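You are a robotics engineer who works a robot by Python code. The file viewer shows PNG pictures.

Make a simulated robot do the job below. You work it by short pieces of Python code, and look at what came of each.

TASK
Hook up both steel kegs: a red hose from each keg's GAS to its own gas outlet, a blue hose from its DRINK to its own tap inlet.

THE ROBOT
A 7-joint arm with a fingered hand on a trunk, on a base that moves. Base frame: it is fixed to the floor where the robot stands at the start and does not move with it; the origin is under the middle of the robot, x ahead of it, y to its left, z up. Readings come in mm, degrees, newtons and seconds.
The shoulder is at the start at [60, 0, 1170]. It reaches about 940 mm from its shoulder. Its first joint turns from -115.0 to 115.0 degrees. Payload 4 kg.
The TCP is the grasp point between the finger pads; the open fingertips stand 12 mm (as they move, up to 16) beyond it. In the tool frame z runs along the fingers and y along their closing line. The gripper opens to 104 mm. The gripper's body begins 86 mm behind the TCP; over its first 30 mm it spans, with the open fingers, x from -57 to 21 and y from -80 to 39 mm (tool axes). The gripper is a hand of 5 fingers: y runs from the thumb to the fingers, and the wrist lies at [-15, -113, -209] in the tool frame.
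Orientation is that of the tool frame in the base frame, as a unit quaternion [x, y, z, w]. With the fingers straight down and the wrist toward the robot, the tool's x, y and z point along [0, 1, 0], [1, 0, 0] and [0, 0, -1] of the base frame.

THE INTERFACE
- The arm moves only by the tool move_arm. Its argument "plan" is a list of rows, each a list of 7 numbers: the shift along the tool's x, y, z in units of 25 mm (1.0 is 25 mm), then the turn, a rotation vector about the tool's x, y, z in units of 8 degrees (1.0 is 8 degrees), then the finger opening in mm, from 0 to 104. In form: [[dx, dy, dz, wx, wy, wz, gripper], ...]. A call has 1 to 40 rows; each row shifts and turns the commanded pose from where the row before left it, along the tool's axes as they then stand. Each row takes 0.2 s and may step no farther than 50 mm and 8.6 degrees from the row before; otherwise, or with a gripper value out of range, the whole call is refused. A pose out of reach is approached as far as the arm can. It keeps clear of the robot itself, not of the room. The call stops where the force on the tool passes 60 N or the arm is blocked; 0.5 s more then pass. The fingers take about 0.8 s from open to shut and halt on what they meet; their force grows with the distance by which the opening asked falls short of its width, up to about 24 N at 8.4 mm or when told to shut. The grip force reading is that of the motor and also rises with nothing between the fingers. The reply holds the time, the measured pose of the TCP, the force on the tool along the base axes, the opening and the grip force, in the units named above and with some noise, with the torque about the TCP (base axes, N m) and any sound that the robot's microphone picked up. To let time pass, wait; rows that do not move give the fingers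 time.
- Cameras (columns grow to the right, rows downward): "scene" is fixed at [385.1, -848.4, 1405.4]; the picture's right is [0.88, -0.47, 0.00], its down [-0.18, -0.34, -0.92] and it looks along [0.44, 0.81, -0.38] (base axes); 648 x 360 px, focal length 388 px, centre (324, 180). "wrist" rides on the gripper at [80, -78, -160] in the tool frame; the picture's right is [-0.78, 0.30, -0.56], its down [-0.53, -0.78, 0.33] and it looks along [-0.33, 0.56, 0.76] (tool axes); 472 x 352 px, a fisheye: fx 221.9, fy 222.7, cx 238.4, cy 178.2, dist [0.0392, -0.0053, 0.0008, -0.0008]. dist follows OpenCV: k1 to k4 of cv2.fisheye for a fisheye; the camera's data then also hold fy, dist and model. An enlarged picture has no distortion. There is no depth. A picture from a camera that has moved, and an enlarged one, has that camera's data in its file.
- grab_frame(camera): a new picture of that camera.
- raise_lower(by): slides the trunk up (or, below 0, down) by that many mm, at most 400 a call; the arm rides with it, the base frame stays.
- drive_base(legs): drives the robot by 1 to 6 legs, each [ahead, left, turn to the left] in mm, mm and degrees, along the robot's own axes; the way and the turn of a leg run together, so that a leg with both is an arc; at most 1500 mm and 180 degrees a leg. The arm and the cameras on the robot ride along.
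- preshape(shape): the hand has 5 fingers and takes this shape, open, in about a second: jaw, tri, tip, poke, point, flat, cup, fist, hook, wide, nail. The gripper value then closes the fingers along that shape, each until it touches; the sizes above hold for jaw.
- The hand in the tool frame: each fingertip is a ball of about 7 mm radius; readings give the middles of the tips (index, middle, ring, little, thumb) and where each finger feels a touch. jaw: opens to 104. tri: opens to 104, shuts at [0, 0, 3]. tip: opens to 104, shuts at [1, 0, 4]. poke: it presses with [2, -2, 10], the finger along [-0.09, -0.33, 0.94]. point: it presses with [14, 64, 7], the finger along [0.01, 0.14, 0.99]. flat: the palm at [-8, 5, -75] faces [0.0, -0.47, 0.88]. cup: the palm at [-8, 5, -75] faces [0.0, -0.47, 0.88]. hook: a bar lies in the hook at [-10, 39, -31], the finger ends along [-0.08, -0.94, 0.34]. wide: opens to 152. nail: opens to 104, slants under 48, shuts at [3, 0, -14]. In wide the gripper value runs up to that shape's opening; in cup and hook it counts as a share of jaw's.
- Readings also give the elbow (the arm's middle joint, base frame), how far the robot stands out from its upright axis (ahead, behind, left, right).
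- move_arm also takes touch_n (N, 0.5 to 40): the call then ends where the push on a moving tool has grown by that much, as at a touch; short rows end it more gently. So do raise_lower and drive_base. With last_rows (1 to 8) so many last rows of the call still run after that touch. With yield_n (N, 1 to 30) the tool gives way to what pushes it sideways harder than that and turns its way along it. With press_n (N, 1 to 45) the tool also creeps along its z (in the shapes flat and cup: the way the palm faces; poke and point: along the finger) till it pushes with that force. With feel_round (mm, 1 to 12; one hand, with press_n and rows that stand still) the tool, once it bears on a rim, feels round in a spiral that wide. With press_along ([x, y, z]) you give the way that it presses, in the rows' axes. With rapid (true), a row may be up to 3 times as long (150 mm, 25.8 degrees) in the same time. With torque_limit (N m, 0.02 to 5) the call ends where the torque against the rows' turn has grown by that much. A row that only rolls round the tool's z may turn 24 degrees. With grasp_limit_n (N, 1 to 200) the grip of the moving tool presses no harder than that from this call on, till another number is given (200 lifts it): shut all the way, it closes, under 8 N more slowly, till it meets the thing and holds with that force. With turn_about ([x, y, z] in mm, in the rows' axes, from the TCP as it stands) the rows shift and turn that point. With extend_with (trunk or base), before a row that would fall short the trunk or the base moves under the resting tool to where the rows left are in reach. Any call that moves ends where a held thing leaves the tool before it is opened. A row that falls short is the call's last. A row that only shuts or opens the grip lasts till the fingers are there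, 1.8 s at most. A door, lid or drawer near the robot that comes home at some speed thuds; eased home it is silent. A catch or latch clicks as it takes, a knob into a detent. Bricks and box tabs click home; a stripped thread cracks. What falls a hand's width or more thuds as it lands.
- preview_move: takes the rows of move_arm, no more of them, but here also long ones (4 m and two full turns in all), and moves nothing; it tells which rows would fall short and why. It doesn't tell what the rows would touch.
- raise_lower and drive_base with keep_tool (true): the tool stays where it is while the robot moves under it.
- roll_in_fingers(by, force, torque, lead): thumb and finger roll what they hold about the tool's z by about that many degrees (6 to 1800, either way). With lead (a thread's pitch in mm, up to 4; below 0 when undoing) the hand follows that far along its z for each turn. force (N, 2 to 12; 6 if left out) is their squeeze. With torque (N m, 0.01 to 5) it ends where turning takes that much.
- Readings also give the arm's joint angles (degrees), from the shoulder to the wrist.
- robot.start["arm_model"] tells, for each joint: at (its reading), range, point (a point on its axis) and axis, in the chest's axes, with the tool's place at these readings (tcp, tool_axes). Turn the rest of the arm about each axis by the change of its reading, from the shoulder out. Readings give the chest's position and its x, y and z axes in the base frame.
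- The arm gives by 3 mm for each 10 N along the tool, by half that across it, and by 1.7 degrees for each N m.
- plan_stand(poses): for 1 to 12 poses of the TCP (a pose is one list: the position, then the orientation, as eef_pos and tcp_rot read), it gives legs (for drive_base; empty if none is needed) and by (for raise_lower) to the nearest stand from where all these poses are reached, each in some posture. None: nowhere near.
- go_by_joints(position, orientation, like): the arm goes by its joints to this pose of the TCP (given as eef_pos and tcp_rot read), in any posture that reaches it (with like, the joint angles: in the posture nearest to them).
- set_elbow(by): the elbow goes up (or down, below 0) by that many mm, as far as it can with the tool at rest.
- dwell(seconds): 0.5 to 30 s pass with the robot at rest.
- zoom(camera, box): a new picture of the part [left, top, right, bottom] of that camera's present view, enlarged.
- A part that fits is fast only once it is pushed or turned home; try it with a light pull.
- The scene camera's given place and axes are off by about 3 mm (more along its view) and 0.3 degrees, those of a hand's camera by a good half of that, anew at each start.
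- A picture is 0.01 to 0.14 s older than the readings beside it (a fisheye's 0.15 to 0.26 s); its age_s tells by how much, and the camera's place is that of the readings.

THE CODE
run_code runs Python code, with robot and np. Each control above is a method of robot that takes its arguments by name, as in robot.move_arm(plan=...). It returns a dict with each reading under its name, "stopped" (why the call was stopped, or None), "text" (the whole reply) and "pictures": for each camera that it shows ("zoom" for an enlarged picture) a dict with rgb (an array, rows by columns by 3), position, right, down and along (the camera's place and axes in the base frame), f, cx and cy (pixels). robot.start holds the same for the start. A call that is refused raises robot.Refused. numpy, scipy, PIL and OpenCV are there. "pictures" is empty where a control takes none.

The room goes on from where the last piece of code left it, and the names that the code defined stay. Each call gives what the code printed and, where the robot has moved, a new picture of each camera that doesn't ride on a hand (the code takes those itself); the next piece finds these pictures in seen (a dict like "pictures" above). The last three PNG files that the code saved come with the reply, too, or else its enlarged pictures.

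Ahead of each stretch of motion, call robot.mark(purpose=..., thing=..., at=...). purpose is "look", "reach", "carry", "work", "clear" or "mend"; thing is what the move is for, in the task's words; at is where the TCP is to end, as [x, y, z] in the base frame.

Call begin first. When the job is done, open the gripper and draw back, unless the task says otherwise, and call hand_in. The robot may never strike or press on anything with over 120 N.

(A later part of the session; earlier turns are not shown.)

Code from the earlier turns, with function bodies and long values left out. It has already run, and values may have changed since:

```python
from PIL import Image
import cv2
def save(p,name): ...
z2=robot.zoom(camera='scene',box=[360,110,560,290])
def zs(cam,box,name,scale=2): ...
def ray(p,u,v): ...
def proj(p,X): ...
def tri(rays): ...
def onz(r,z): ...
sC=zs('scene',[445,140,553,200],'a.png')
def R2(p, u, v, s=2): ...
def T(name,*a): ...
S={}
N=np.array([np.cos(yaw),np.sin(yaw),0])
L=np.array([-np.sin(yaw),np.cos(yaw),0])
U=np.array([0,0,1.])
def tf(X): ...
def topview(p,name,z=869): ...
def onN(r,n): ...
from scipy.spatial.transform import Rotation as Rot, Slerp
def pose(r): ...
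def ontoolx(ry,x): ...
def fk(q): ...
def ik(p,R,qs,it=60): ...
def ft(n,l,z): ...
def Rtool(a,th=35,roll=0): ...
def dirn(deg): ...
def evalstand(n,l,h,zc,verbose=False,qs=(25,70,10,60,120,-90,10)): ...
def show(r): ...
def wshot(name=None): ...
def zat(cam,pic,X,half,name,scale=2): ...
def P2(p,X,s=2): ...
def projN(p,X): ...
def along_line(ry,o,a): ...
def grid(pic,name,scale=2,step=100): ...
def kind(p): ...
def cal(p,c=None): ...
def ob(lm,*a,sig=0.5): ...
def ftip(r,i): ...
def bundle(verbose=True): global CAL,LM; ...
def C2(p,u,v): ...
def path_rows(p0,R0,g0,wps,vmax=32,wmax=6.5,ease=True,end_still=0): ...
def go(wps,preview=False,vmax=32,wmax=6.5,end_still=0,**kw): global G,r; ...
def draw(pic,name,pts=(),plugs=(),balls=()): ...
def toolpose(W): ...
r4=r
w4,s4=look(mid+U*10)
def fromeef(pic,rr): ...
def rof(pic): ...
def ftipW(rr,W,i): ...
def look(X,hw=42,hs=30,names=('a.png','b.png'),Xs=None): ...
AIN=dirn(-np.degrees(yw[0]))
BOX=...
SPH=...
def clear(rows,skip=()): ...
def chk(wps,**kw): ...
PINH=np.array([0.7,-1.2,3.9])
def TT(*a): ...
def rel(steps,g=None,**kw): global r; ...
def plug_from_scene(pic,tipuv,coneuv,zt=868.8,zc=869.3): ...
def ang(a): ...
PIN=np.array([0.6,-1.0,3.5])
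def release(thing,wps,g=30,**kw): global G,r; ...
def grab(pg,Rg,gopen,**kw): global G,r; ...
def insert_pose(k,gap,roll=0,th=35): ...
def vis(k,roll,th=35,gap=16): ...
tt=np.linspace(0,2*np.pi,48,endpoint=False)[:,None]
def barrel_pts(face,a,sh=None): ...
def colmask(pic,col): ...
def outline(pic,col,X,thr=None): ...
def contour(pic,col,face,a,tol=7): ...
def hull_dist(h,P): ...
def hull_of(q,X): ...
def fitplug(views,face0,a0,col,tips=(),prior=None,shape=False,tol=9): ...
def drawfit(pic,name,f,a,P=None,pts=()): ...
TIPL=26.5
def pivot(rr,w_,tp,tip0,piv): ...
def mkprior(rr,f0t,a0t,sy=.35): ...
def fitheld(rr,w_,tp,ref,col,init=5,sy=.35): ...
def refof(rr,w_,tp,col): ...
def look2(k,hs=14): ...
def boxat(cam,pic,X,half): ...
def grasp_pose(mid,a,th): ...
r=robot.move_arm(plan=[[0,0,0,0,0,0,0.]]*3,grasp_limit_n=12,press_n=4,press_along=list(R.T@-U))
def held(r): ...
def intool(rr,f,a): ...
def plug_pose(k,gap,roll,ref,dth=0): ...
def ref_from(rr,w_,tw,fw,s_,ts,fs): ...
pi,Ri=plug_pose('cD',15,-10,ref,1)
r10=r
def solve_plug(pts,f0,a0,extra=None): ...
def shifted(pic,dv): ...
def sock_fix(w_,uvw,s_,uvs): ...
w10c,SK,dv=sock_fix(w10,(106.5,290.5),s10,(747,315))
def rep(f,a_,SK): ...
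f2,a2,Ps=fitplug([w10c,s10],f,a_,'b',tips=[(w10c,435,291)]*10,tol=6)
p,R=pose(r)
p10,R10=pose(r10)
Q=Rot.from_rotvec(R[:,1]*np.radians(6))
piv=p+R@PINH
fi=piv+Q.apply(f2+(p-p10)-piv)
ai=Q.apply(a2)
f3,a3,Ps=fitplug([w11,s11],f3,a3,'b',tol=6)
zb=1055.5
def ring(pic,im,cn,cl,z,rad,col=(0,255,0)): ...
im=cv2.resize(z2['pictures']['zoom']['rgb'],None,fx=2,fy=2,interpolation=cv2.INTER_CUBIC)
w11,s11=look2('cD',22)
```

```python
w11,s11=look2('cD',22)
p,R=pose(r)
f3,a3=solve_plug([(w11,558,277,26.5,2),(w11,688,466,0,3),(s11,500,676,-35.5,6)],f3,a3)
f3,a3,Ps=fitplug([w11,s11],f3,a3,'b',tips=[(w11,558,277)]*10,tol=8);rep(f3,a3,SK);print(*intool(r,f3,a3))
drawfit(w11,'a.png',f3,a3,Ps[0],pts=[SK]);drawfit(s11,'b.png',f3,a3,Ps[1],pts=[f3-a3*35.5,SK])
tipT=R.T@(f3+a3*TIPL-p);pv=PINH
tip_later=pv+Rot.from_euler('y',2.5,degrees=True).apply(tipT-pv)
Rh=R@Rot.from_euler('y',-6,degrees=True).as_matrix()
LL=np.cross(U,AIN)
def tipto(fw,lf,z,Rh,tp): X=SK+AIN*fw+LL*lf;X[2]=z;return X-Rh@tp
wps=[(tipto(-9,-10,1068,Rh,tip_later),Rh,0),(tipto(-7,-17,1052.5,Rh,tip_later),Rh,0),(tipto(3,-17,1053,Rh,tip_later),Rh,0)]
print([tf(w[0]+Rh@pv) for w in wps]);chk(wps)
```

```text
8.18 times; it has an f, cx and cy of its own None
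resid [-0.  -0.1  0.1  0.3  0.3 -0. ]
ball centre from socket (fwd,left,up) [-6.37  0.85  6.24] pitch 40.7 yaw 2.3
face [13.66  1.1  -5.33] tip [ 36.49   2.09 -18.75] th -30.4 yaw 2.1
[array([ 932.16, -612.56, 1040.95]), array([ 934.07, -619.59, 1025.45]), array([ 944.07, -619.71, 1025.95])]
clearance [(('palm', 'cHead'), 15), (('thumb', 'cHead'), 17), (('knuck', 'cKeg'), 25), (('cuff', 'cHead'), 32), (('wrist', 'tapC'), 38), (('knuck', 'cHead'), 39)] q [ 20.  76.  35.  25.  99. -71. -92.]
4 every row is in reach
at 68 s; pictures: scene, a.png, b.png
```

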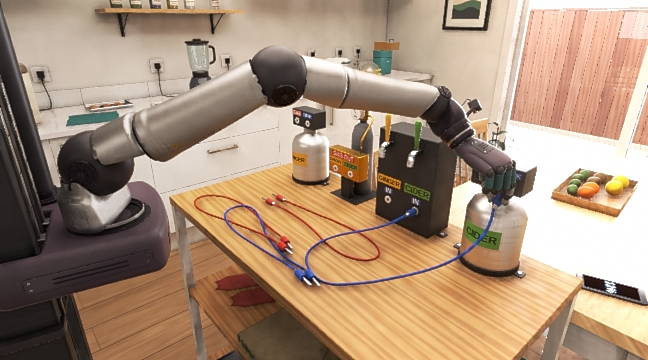

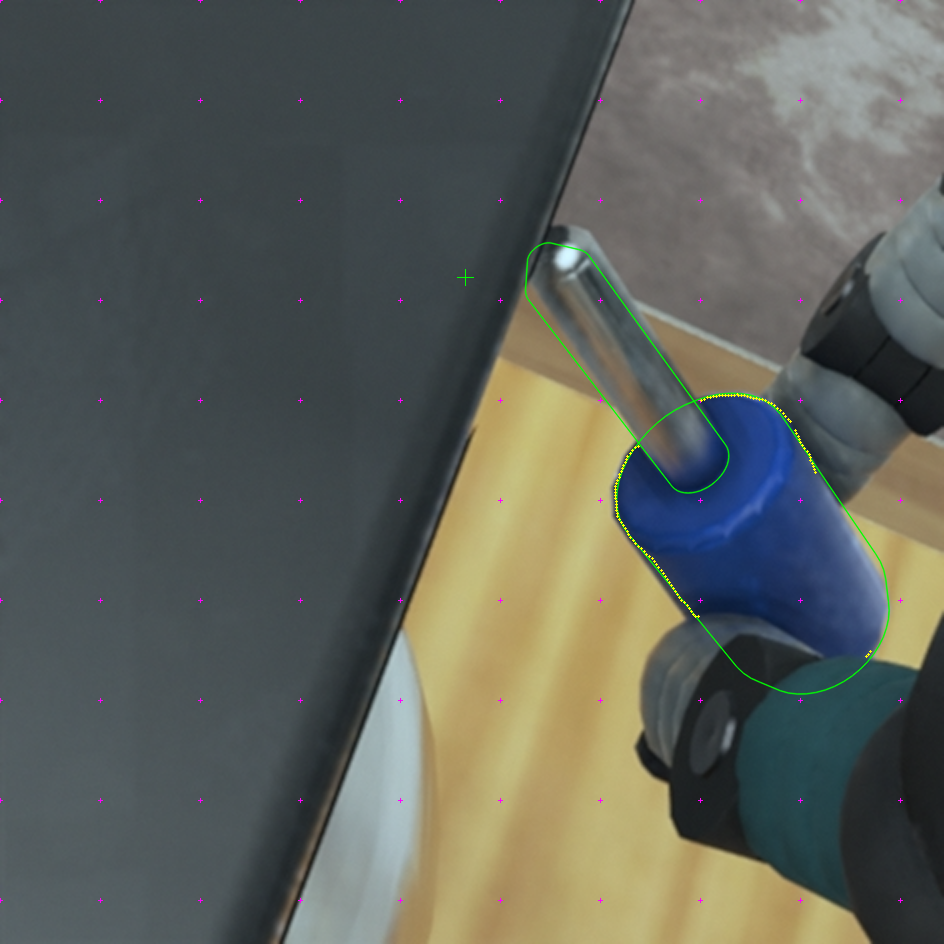

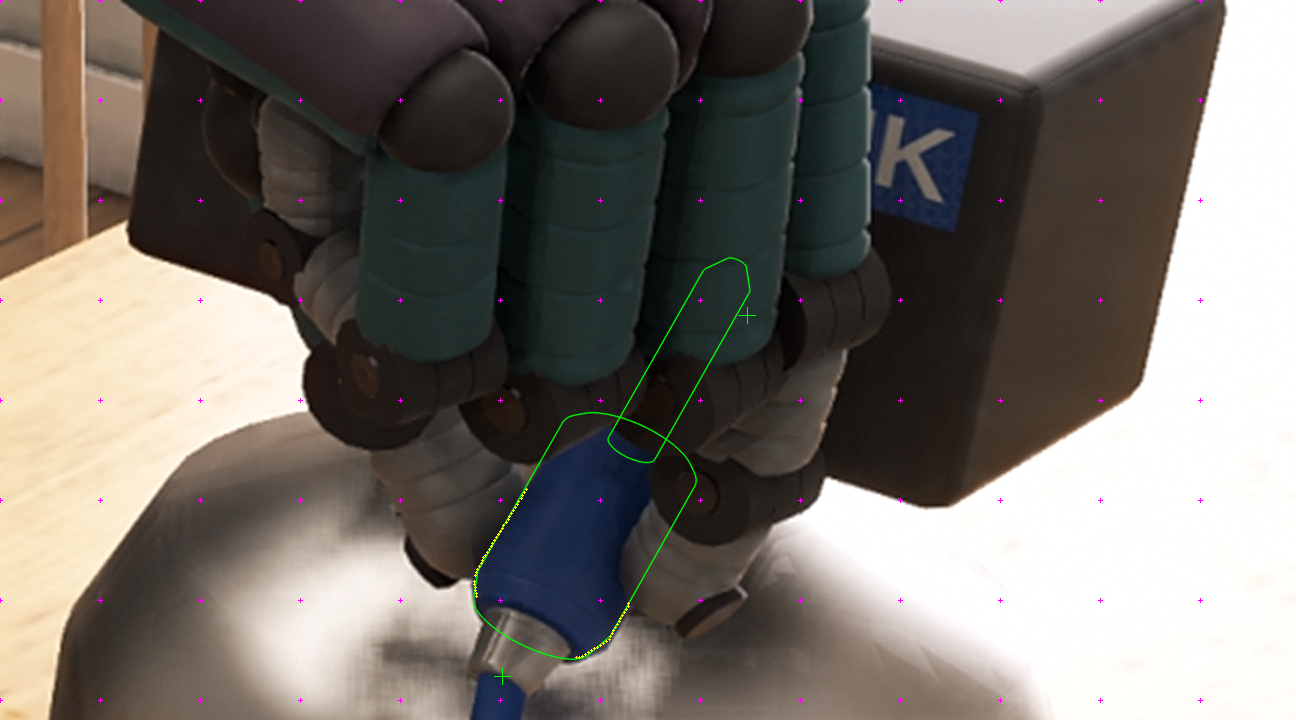

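```python
robot.mark(purpose='mend',thing='blue hose',at=list(ft(935,-603,1060)))
wps=[(w[0]-U*0.7,w[1],w[2]) for w in wps]
go(wps,vmax=8,touch_n=3)
if r['stopped'] is None:
    Rf=Rtool(AIN,14,-10)
    sl=Slerp([0,1],Rot.from_matrix([Rh,Rf]))
    def pinchto(fw,lf,z,Rx): X=SK+AIN*fw+LL*lf;X[2]=z;return (X-Rx@pv,Rx,0)
    go([pinchto(-33,-15,1037,sl(.3).as_matrix()),pinchto(-36.5,-8,1047,sl(.65).as_matrix()),pinchto(-38,0,1057.5,Rf)],vmax=4,wmax=1.5,end_still=1,touch_n=7)
w12,s12=look2('cD',22);draw(w12,'a.png',pts=[SK]);draw(s12,'b.png',pts=[SK]);print(r['fingertips'])
```

```text
t 70.4 stop None tcp [ 943.83 -620.5  1030.3 ] F [-1.6  0.4  0.1] w 11.4 gf 11.8 q [19.7, 75.7, 34.0, 24.9, 100.1, -71.0, -92.5]
  > touch: [[1.3, 9.1, 3.8], -, -, -, [0.3, -9.5, 2.6]]
  > joints allow a turn about the tool's z of: [0.0, -70.0]
  err [ 0.8  -0.34  1.07] [0.   0.03 0.26]
t 73.3 stop None tcp [ 934.39 -603.29 1060.4 ] F [ 0.3  0.  -1.2] w 9.5 gf 12.1 q [27.7, 62.3, 34.7, 50.6, 97.3, -59.2, -77.2]
  > touch: [[1.1, 9.4, 3.3], -, -, -, [-0.1, -7.9, 3.7]]
  > joints allow a turn about the tool's z of: [30.0, -60.0]
  err [-0.01  0.46 -0.87] [-0.05 -0.26 -0.02]
8.18 times; it has an f, cx and cy of its own None
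[[0.9, 10.4, 4.3], [-9.2, -3.0, -58.9], [-24.5, -5.2, -66.1], [-37.3, -6.3, -69.4], [-1.3, -13.2, 3.3]]
at 73 s; pictures: scene, a.png, b.png
```

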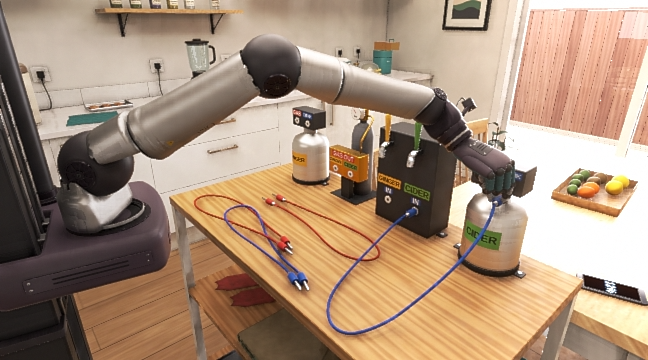

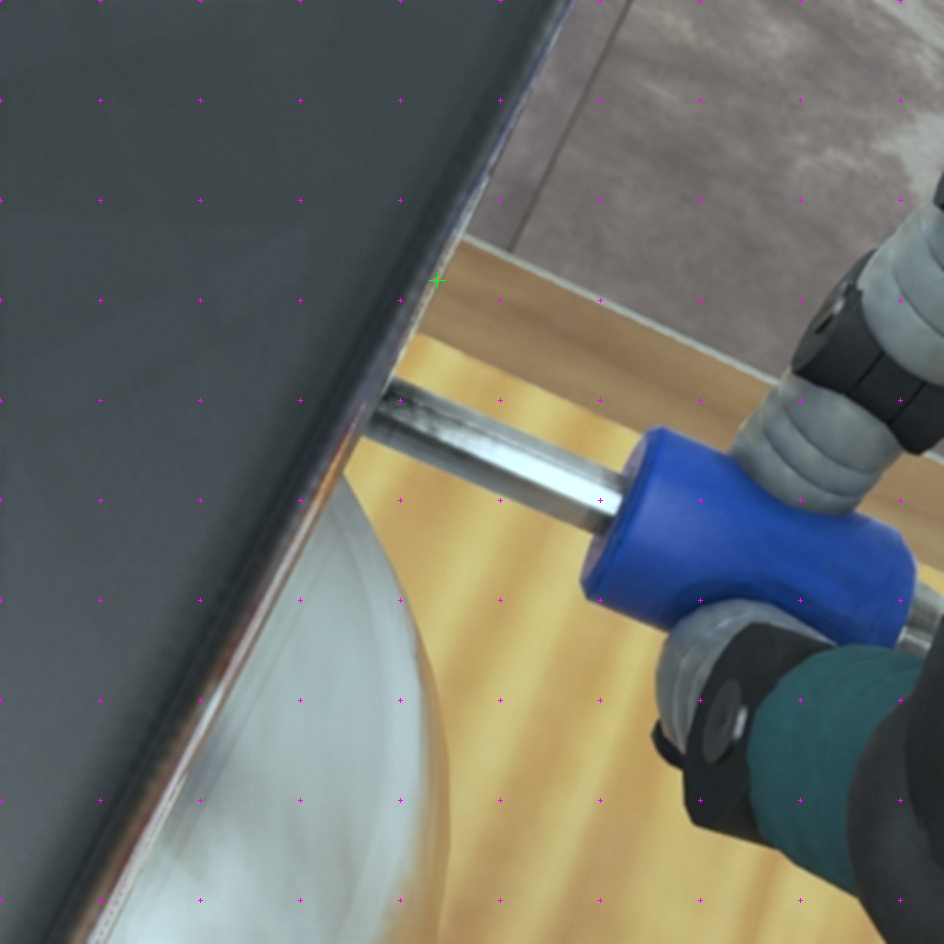

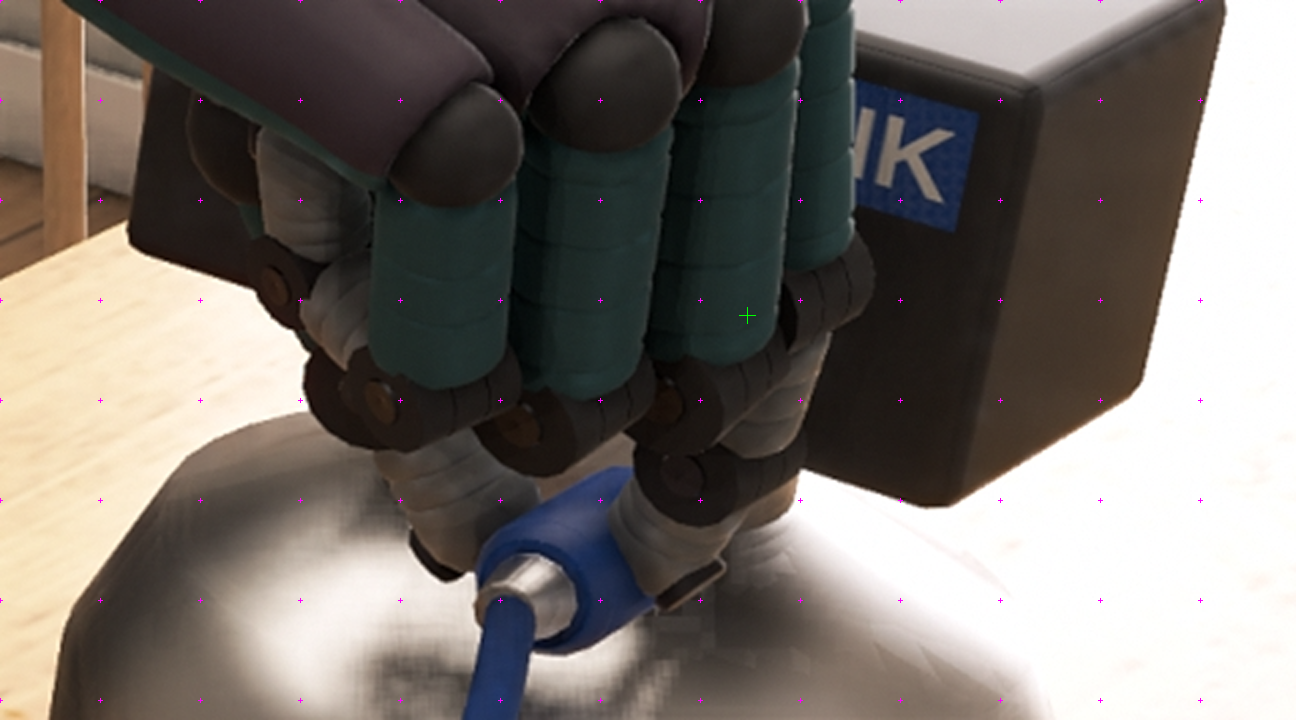

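```python
w12,s12=look2('cD',22);draw(w12,'a.png',pts=[SK]);draw(s12,'b.png',pts=[SK])
sc=robot.grab_frame(camera='scene');save(sc['pictures']['scene'],'c.png')
```

```text
8.18 times; it has an f, cx and cy of its own None
at 74 s; pictures: a.png, b.png, c.png
```

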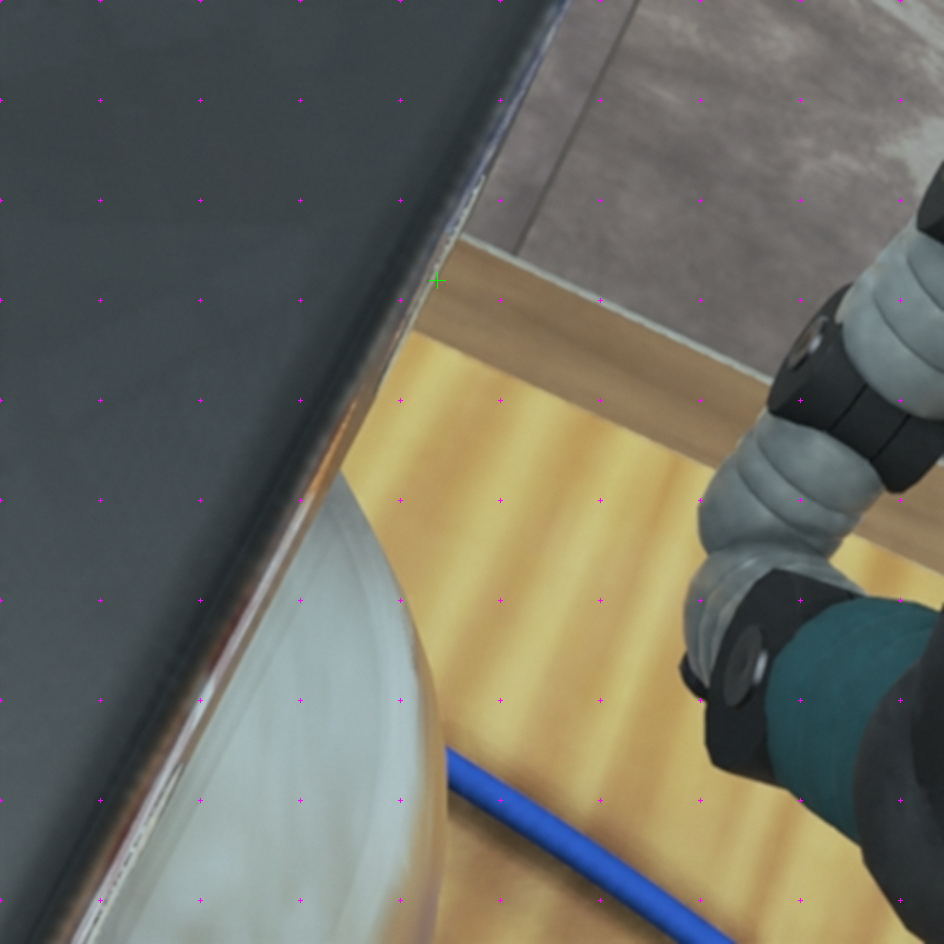

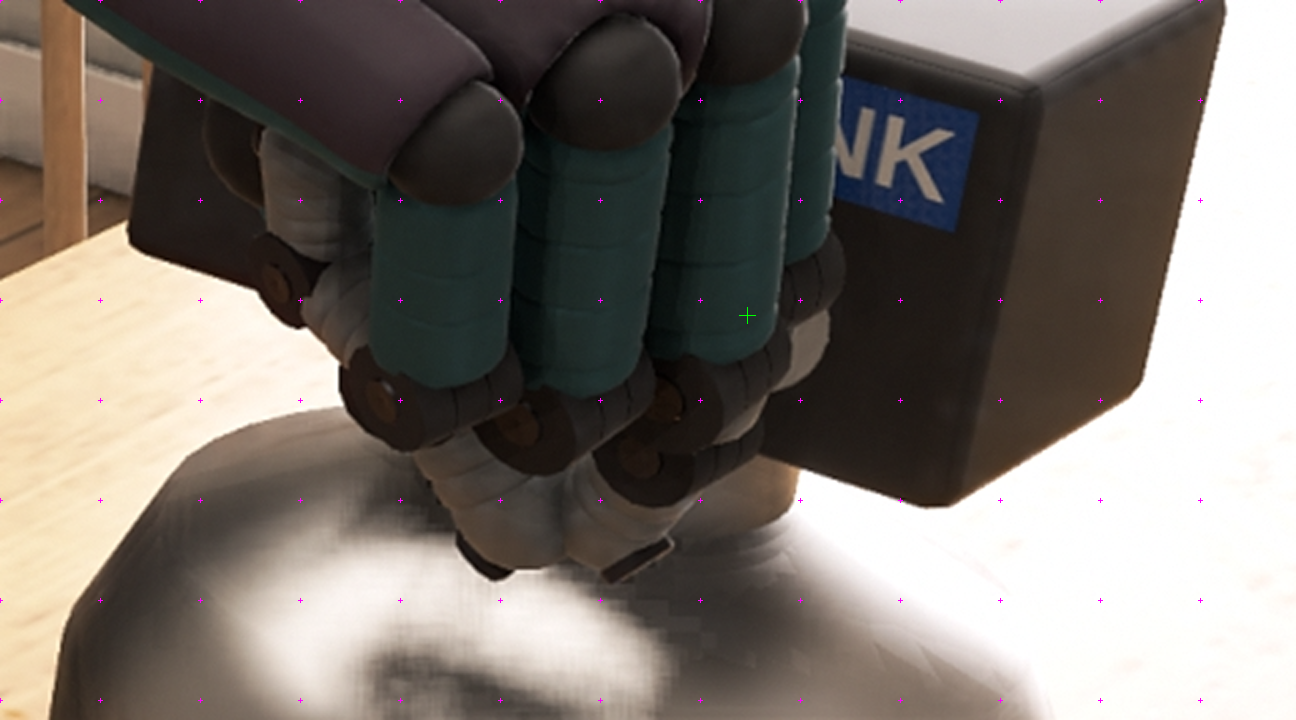

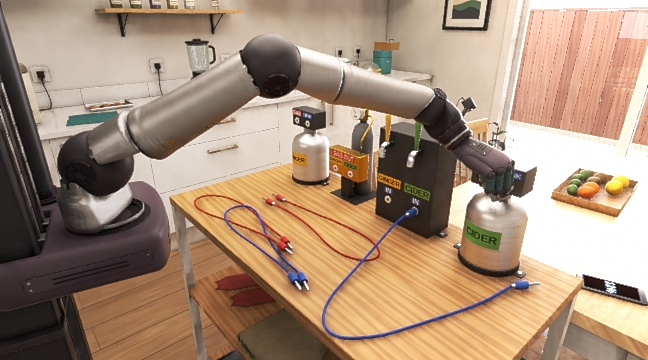

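```python
r=robot.dwell(seconds=0.5);show(r)
sQ=zs('scene',[465,255,573,315],'a.png');draw(sQ,'a.png')
sR=zs('scene',[245,230,353,300],'b.png');draw(sR,'b.png')
sn=robot.grab_frame(camera='scene')['pictures']['scene'];topview(cal(sn),'c.png',z=864)
```

```text
t 74.8 stop None tcp [ 934.1  -603.23 1060.4 ] F [-0.7  0.6  0. ] w 0.0 gf 12.1 q [27.8, 62.3, 34.7, 50.7, 97.3, -59.2, -77.3]
  > mean force: [-0.37, 0.33, -0.01]
at 75 s; pictures: scene, a.png, b.png, c.png
```

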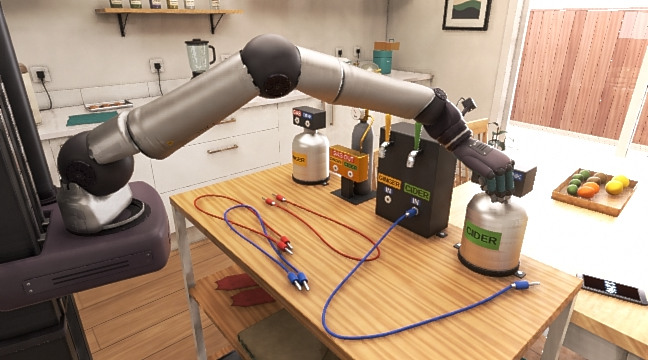

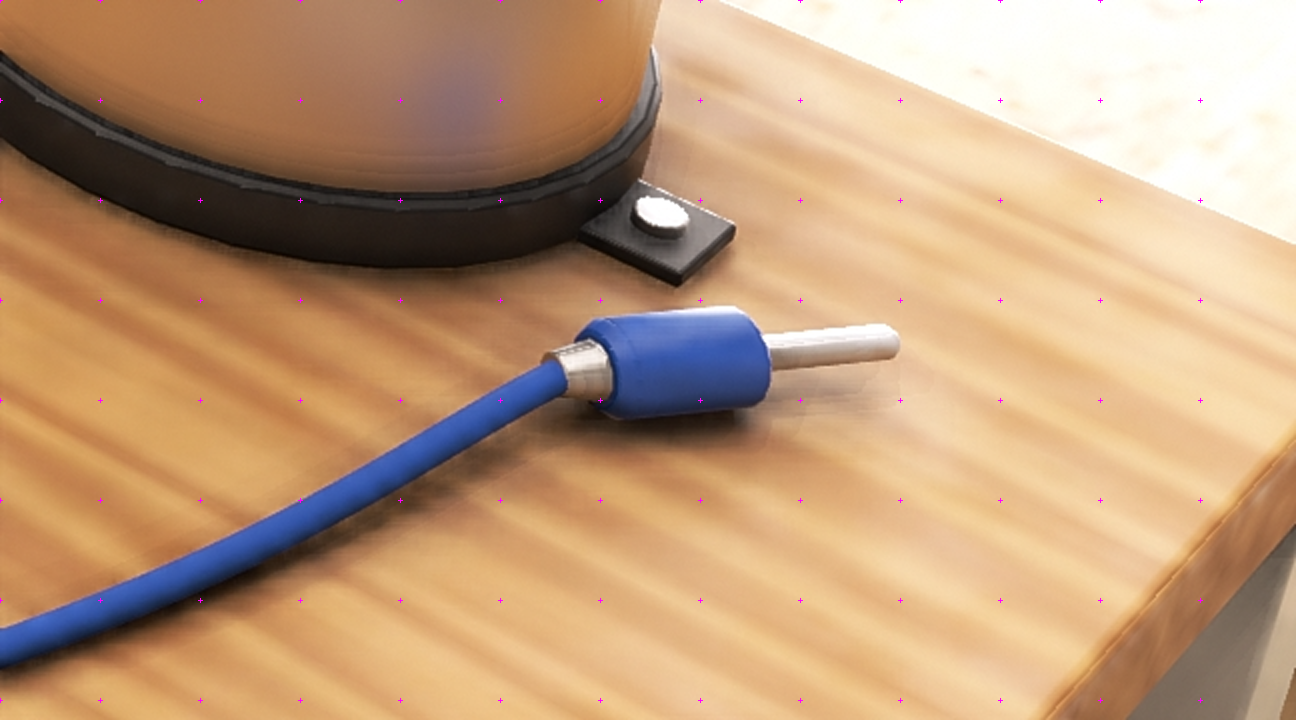

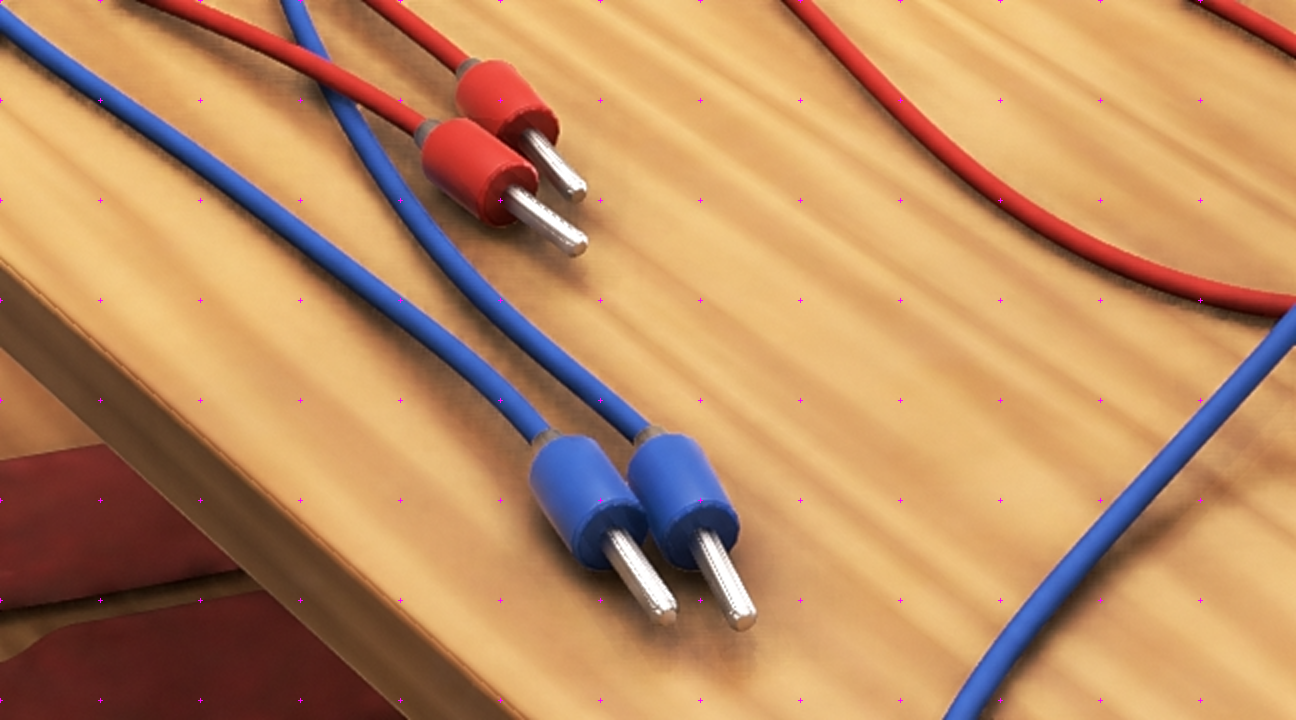

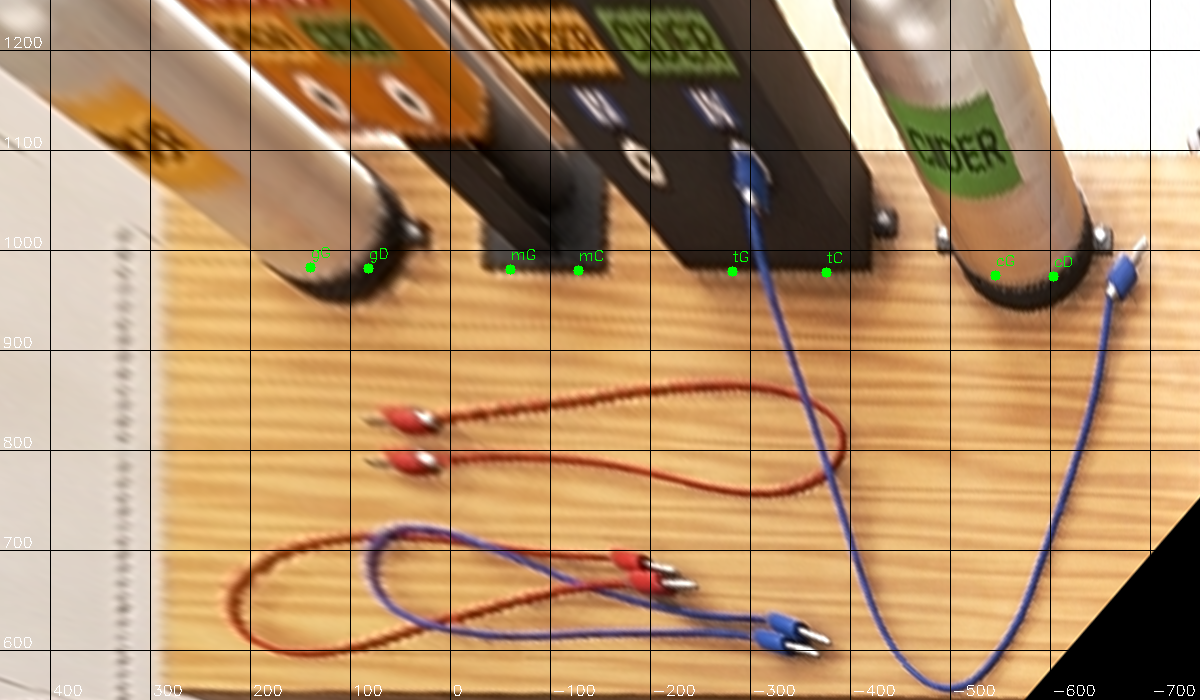

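```python
mid,a=plug_from_scene(sQ,(883,341),(553,372))
def Rmirror(a,th=0,roll=0):
    R=Rtool(-np.array(a),-th,0);return Rot.from_rotvec(np.array(a)*np.radians(roll)).as_matrix()@R
def trace(poses,c,q,verbose=True,n=8):
    pp,Rp,_,_=fk(q);mx=0
    for nm,p_,R_ in poses:
        sl=Slerp([0,1],Rot.from_matrix([Rp,R_]))
        for t in np.linspace(1/n,1,n):
            qn,e,er,pts=ik(pp+(p_-c-pp)*t,sl(t).as_matrix(),q,it=10 if t<1 else 25);mx=max(mx,np.abs(qn-q).max());q=qn
        pp,Rp=p_-c,R_
        if verbose: print(nm,q.round(0),round(e,1),round(er,1),'elbow',tf(pts[3]+c).round(0),'wrist',tf(pts[5]+c).round(0))
    return q
for Lb in (-450,-500):
    print(Lb);c=ft(247,Lb,1171)
    trace([('mid',ft(880,-720,1000),Rtool(dirn(70),0)),('mirror',mid+U*3,Rmirror(a)),('put',ft(845,-690,872),Rmirror(dirn(-30))),('mid',ft(830,-690,920),Rtool(dirn(60),0)),('regrasp',ft(845,-690,872),Rtool(dirn(-30),2)),('cD',ft(962,-604,1080),Rtool(AIN,2))],c,np.array(r['joint angles']))
# keg axis from its outline in the first picture
pz=z2['pictures']['zoom']
def side(u,v):
    o,d=ray(cal(pz),u,v);n=np.cross(d,U);n/=np.linalg.norm(n);return n,n@o
(n1,c1),(n2,c2)=side((550+220/2+.5)/2-.5,(100+760/2+.5)/2-.5),side((550+712/2+.5)/2-.5,(100+800/2+.5)/2-.5)
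for n_ in (1000,1004,1008):
    l_=((c1+c2)-(n1+n2)@N*n_)/((n1+n2)@L);print(n_,l_,n1@ft(n_,l_,0)-c1)
print('screw',tf(onz(C2(sQ,660,215),867)))
# finger joints at opening 25, from the earlier close picture
p4,R4=pose(r4)
def jt(pic,uv,x): o,d=C2(pic,*uv);o=R4.T@(o-p4);d=R4.T@d;return o+d*(x-o[0])/d[0]
print('idx PIP',jt(s4,(466,132),12),'DIP',jt(s4,(536,263),8),'thumb IP',jt(s4,(774,107),9))
```

```text
mid [ 964.33 -675.27  869.  ] dir -32.5 len 65.4
-450
mid [  50.   61.   61.   84.   97.  -38. -136.] 0.0 0.0 elbow [ 446. -736. 1339.] wrist [ 768. -695. 1209.]
mirror [  10.   94.  116.    2.  105.  -81. -172.] 154.3 91.1 elbow [ 628. -596. 1146.] wrist [ 955. -719. 1127.]
put [  42.  110.  117.   49.   93.  -84. -172.] 53.9 80.4 elbow [ 493. -733. 1052.] wrist [ 834. -807. 1086.]
mid [  58.   82.   76.   98.   60.  -57. -110.] 0.0 0.0 elbow [ 419. -791. 1220.] wrist [ 724. -646. 1129.]
regrasp [ 25.  81.  57.  63.  89. -94. -37.] 0.0 0.0 elbow [ 578. -676. 1224.] wrist [ 882. -581. 1081.]
cD [  7.  65.  51.  45.  99. -93. -74.] 0.0 0.0 elbow [ 602. -571. 1321.] wrist [ 941. -490. 1289.]
-500
mid [  45.   56.   57.   89.   96.  -36. -126.] 0.0 0.0 elbow [ 461. -759. 1365.] wrist [ 768. -695. 1209.]
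mirror [  13.   98.  115.    3.  103.  -77. -172.] 59.6 95.1 elbow [ 617. -664. 1123.] wrist [ 936. -801. 1082.]
put [  44.  112.  114.   61.   92.  -81. -172.] 47.8 71.2 elbow [ 481. -784. 1038.] wrist [ 827. -802. 1087.]
mid [  54.   83.   77.  102.   58.  -63. -103.] 0.0 0.0 elbow [ 441. -832. 1217.] wrist [ 724. -646. 1129.]
regrasp [ 21.  80.  57.  66.  92. -95. -32.] 0.0 0.0 elbow [ 591. -705. 1230.] wrist [ 882. -581. 1081.]
cD [  2.  64.  49.  45. 101. -94. -71.] 0.0 0.0 elbow [ 609. -594. 1324.] wrist [ 941. -490. 1289.]
1000 -578.896684821596 64.73205782290881
1004 -577.2546536239694 65.05029972259263
1008 -575.6126224263426 65.3685416222761
screw [1009.52 -653.06  867.  ]
idx PIP [ 12.    35.8  -33.15] DIP [ 8.   27.55 -8.69] thumb IP [  9.  -29.3 -16.9]
at 75 s; pictures: none, as the robot has not moved
```

```python
KC=ft(1005,-577,0);KG=ft(1013,110.5,0)
def kegd(x,c):
    rr=np.hypot(*(x[:2]-tf(c)[:2]));z=x[2];prof=np.array([(69,860),(69,875),(65.5,876),(65.5,1000),(56,1020),(22,1038),(22,1058)],float)
    if z<1058 and rr<np.interp(z,prof[:,1],prof[:,0]): return -1.
    Q=np.concatenate([np.linspace(prof[i],prof[i+1],30) for i in range(len(prof)-1)]);return np.hypot(Q[:,0]-rr,Q[:,1]-z).min()
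BOX.pop('cKeg',None);BOX.pop('gKeg',None);BOX['cHead']=([974,-632,1058],[1032,-519,1117]);BOX['gHead']=([982,54,1058],[1040,167,1117])
SPH.update({'tIP':([0,-30,-17],9),'tMid':([0,-38,-45],12),'iPIP':([6,36,-33],10)})
def clear(rows,skip=()):
    p,R=pose(r);out={};q=np.array(r['joint angles']);c=np.array(r['chest position'])
    for row in rows:
        p=p+R@np.array(row[:3])*25;R=R@Rot.from_rotvec(np.radians(np.array(row[3:6])*8)).as_matrix()
        pts=[(n,tf(p+R@np.array(x)),rad) for n,(x,rad) in SPH.items()]
        q,e,er,jp=ik(p-c,R,q,it=10)
        pts+=[('fore',tf(c+jp[5]+(jp[3]-jp[5])*t),45) for t in (.2,.4)]
        for n,x,rad in pts:
            for b,(lo,hi) in BOX.items():
                d=np.linalg.norm(np.maximum(np.maximum(np.array(lo)-x,x-np.array(hi)),0))-rad;out[(n,b)]=min(out.get((n,b),1e9),d)
            for b,cc in (('cKeg',KC),('gKeg',KG)): out[(n,b)]=min(out.get((n,b),1e9),kegd(x,cc)-rad)
    print('clearance',[(k,round(v)) for k,v in sorted(out.items(),key=lambda kv:kv[1])[:7]],'q',q.round(0))
p,R=pose(r);Rg=Rtool(dirn(-13),38);pg=mid-a*3-Rg@PIN;G=28.
wps=[(ft(890,-625,1030),Rtool(dirn(-5),25,-4),28),(pg+U*70-N*35,Rg,28),(pg+U*22-N*5,Rg,28)]
chk(wps+[(pg,Rg,28),(ft(900,-678,871.5),Rtool(dirn(-18),38),0),(ft(832,-676,871.5),Rtool(dirn(-30),38),0)])
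```

```text
clearance [(('tMid', 'cKeg'), 7), (('tIP', 'cKeg'), 8), (('knuck', 'table'), 9), (('thumb', 'cKeg'), 10), (('cam', 'cHead'), 11), (('cam', 'cKeg'), 15), (('tIP', 'table'), 15)] q [ 36.  74.  24.  67.  74. -46. -10.]
14 every row is in reach
at 75 s; pictures: scene
```

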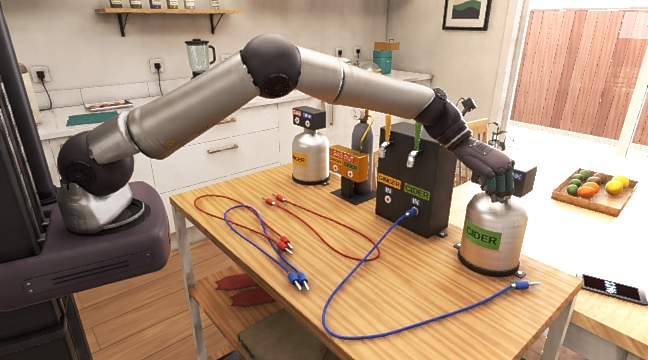

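```python
robot.mark(purpose='mend',thing='blue hose',at=list(pg))
G=10.
wps=[(ft(890,-625,1030),Rtool(dirn(-5),25,-4),28),(pg+U*70-N*35-L*3,Rg,28),(pg+U*22-N*8-L*2,Rg,28)]
go(wps,vmax=24,end_still=1)
w8,s8=look(mid+a*5+U*5,hs=32);r8=r
for pic,nm in ((w8,'a.png'),(s8,'b.png')): draw(pic,nm,plugs=[(mid,a)],balls=[ftip(r,0),ftip(r,4)])
f,a_,Ps=fitplug([w8],mid+a*14,a,'b',prior=lambda f,a:np.tile([(f[2]-869.2)/1.,a[2]*57/1.],40),tol=14);print(tf(f-a_*13.75),ang(a_))
zs('scene',[400,140,580,310],'c.png');
```

```text
t 77.9 stop None tcp [ 952.   -676.38  894.  ] F [-0.4 -0.3 -0.4] w 27.4 gf 0.0 q [30.6, 81.8, 27.1, 42.0, 86.5, -35.0, -41.2]
  > joints allow a turn about the tool's z of: [30.0, -60.0]
  err [ 0.98 -0.34  0.61] [ 0.19 -0.17 -0.29]
[ 962.1  -674.82  869.36] -32.36775567562359
at 78 s; pictures: scene, a.png, b.png, c.png
```

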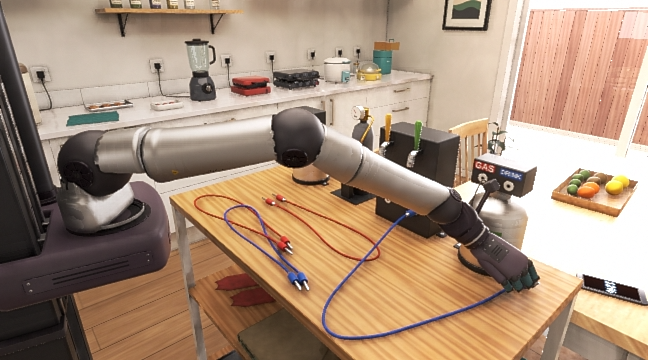

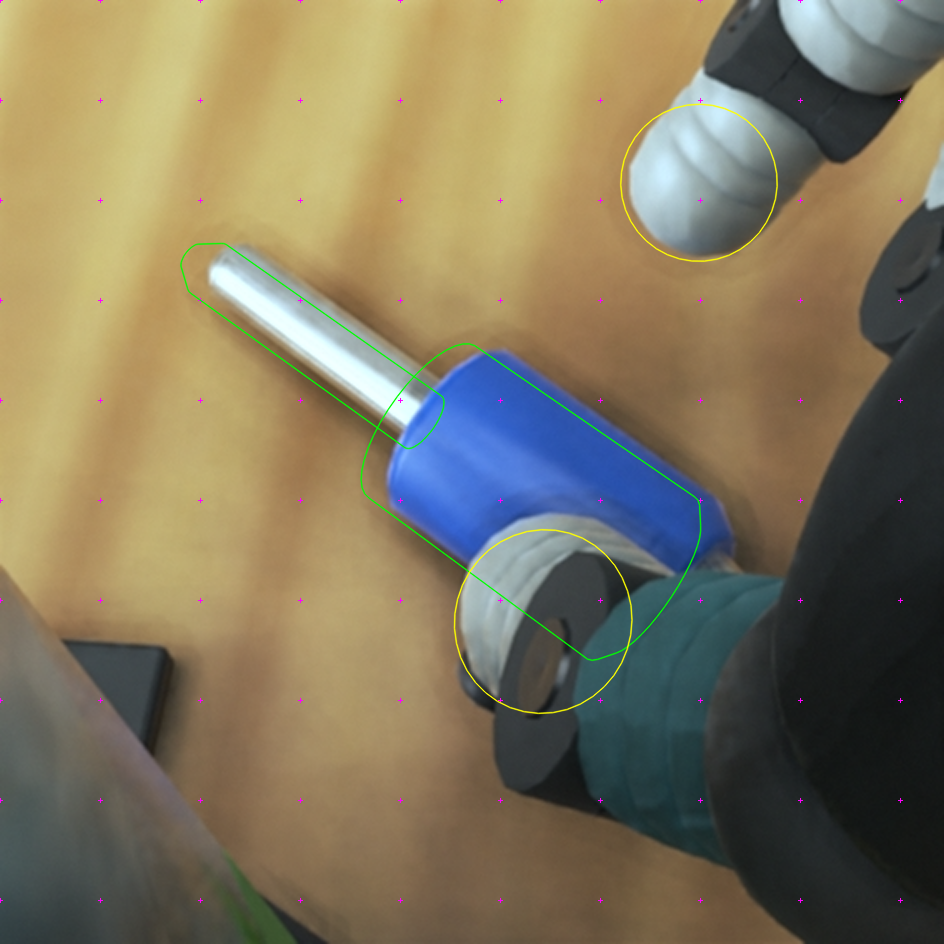

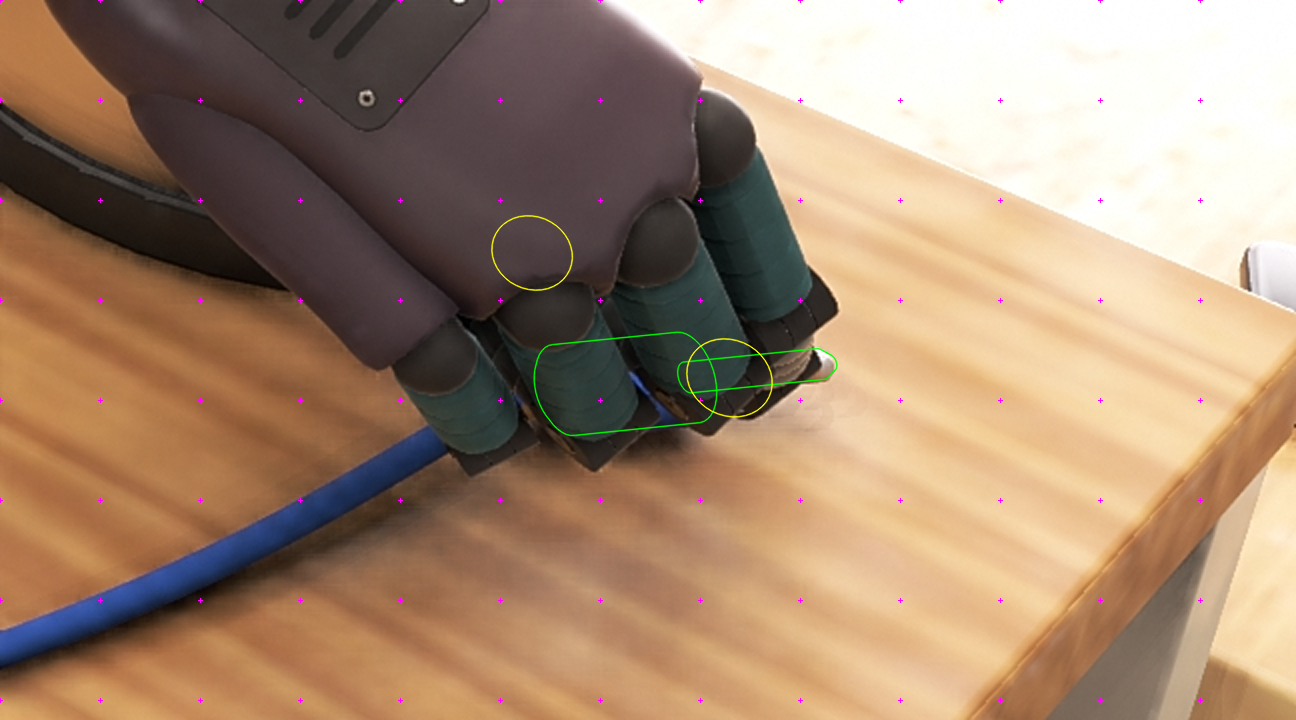

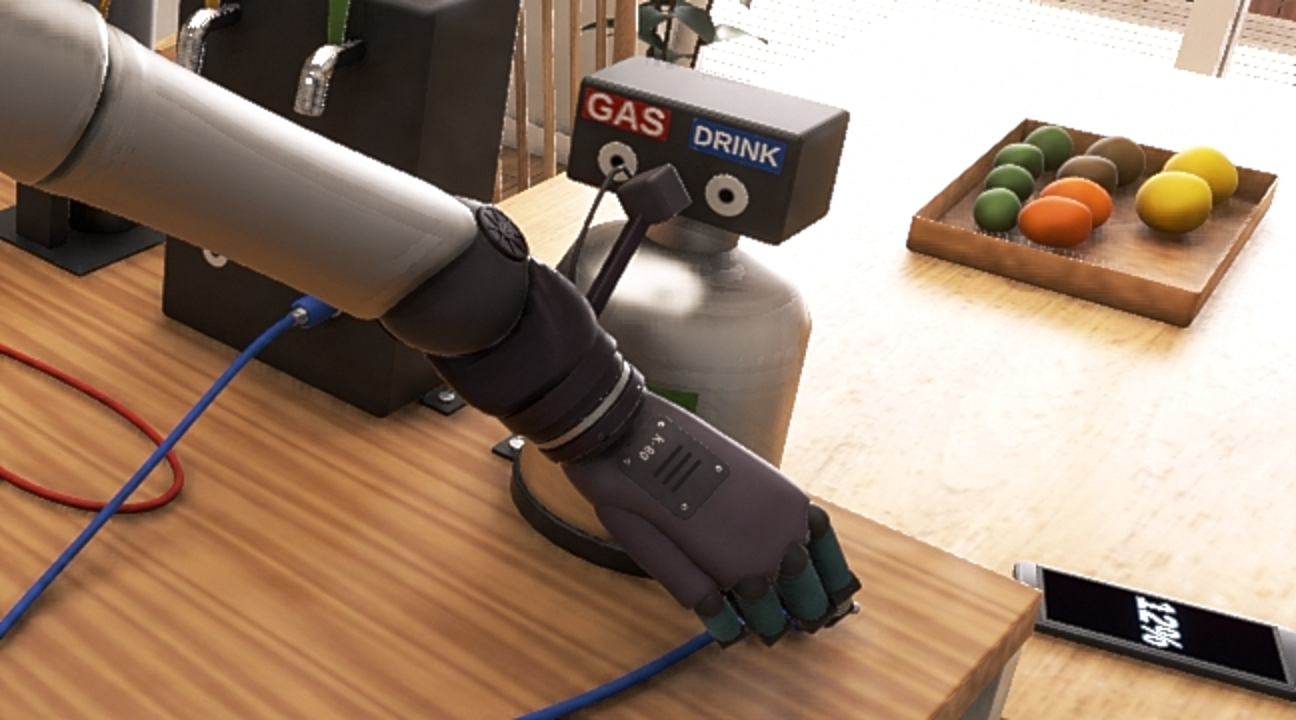

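```python
mid=f-a_*13.75;mid[2]=869
pg=mid-a*1.5-Rg@PIN
go([(pg+U*8-N*1,Rg,28),(pg-U*1,Rg,28)],vmax=8,touch_n=2.5)
r=robot.move_arm(plan=[[0,0,0,0,0,0,0.]]*2,grasp_limit_n=6);G=0.;show(r)
p,R=pose(r);z=p[2]+0.8
go([(ft(900,-677,z),Rtool(dirn(-18),38),0),(ft(835,-676,z),Rtool(dirn(-28),38),0)],vmax=18,end_still=1)
w8,s8=look(held(r)[0],hs=32)
```

```text
t 80.0 stop stopped in row 6: the force on the tool changed by as much as was asked; the commanded pose now lies on the row's line, as far along as the tool got tcp [ 957.01 -675.06  871.5 ] F [-0.5  0.7  0.1] w 28.2 gf 0.0 q [29.5, 85.3, 27.0, 38.3, 86.1, -34.5, -41.8]
  > touch: [-, -, -, -, [-5.2, -24.4, 11.4]]
  > joints allow a turn about the tool's z of: [30.0, -60.0]
  > stopped in row 6: the force on the tool changed by as much as was asked; the commanded pose now lies on the row's line, as far along as the tool got
  err [-1.03 -0.66  1.11] [-0.15  0.19  0.32]
t 81.3 stop None tcp [ 956.86 -674.82  872.  ] F [0.2 0.8 0.5] w 14.5 gf 2.9 q [29.5, 85.2, 27.0, 38.4, 86.1, -34.5, -41.8]
  > mean force: [-0.16, 0.01, 1.15]
  > touch: [[1.5, 8.6, 5.2], -, -, -, [-2.9, -13.4, 5.8]]
  > joints allow a turn about the tool's z of: [30.0, -60.0]
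t 83.6 stop None tcp [ 835.63 -675.48  874.1 ] F [ 0.9  0.4 -0.2] w 14.4 gf 2.3 q [34.0, 72.0, 19.4, 67.3, 76.2, -42.5, -9.6]
  > touch: [[1.1, 8.7, 5.1], -, -, -, [-1.0, -8.9, 2.4]]
  > joints allow a turn about the tool's z of: [280.0, -360.0]
  err [0.63 0.52 1.3 ] [ 0.07 -0.05 -0.16]
at 84 s; pictures: scene, a.png, b.png
```

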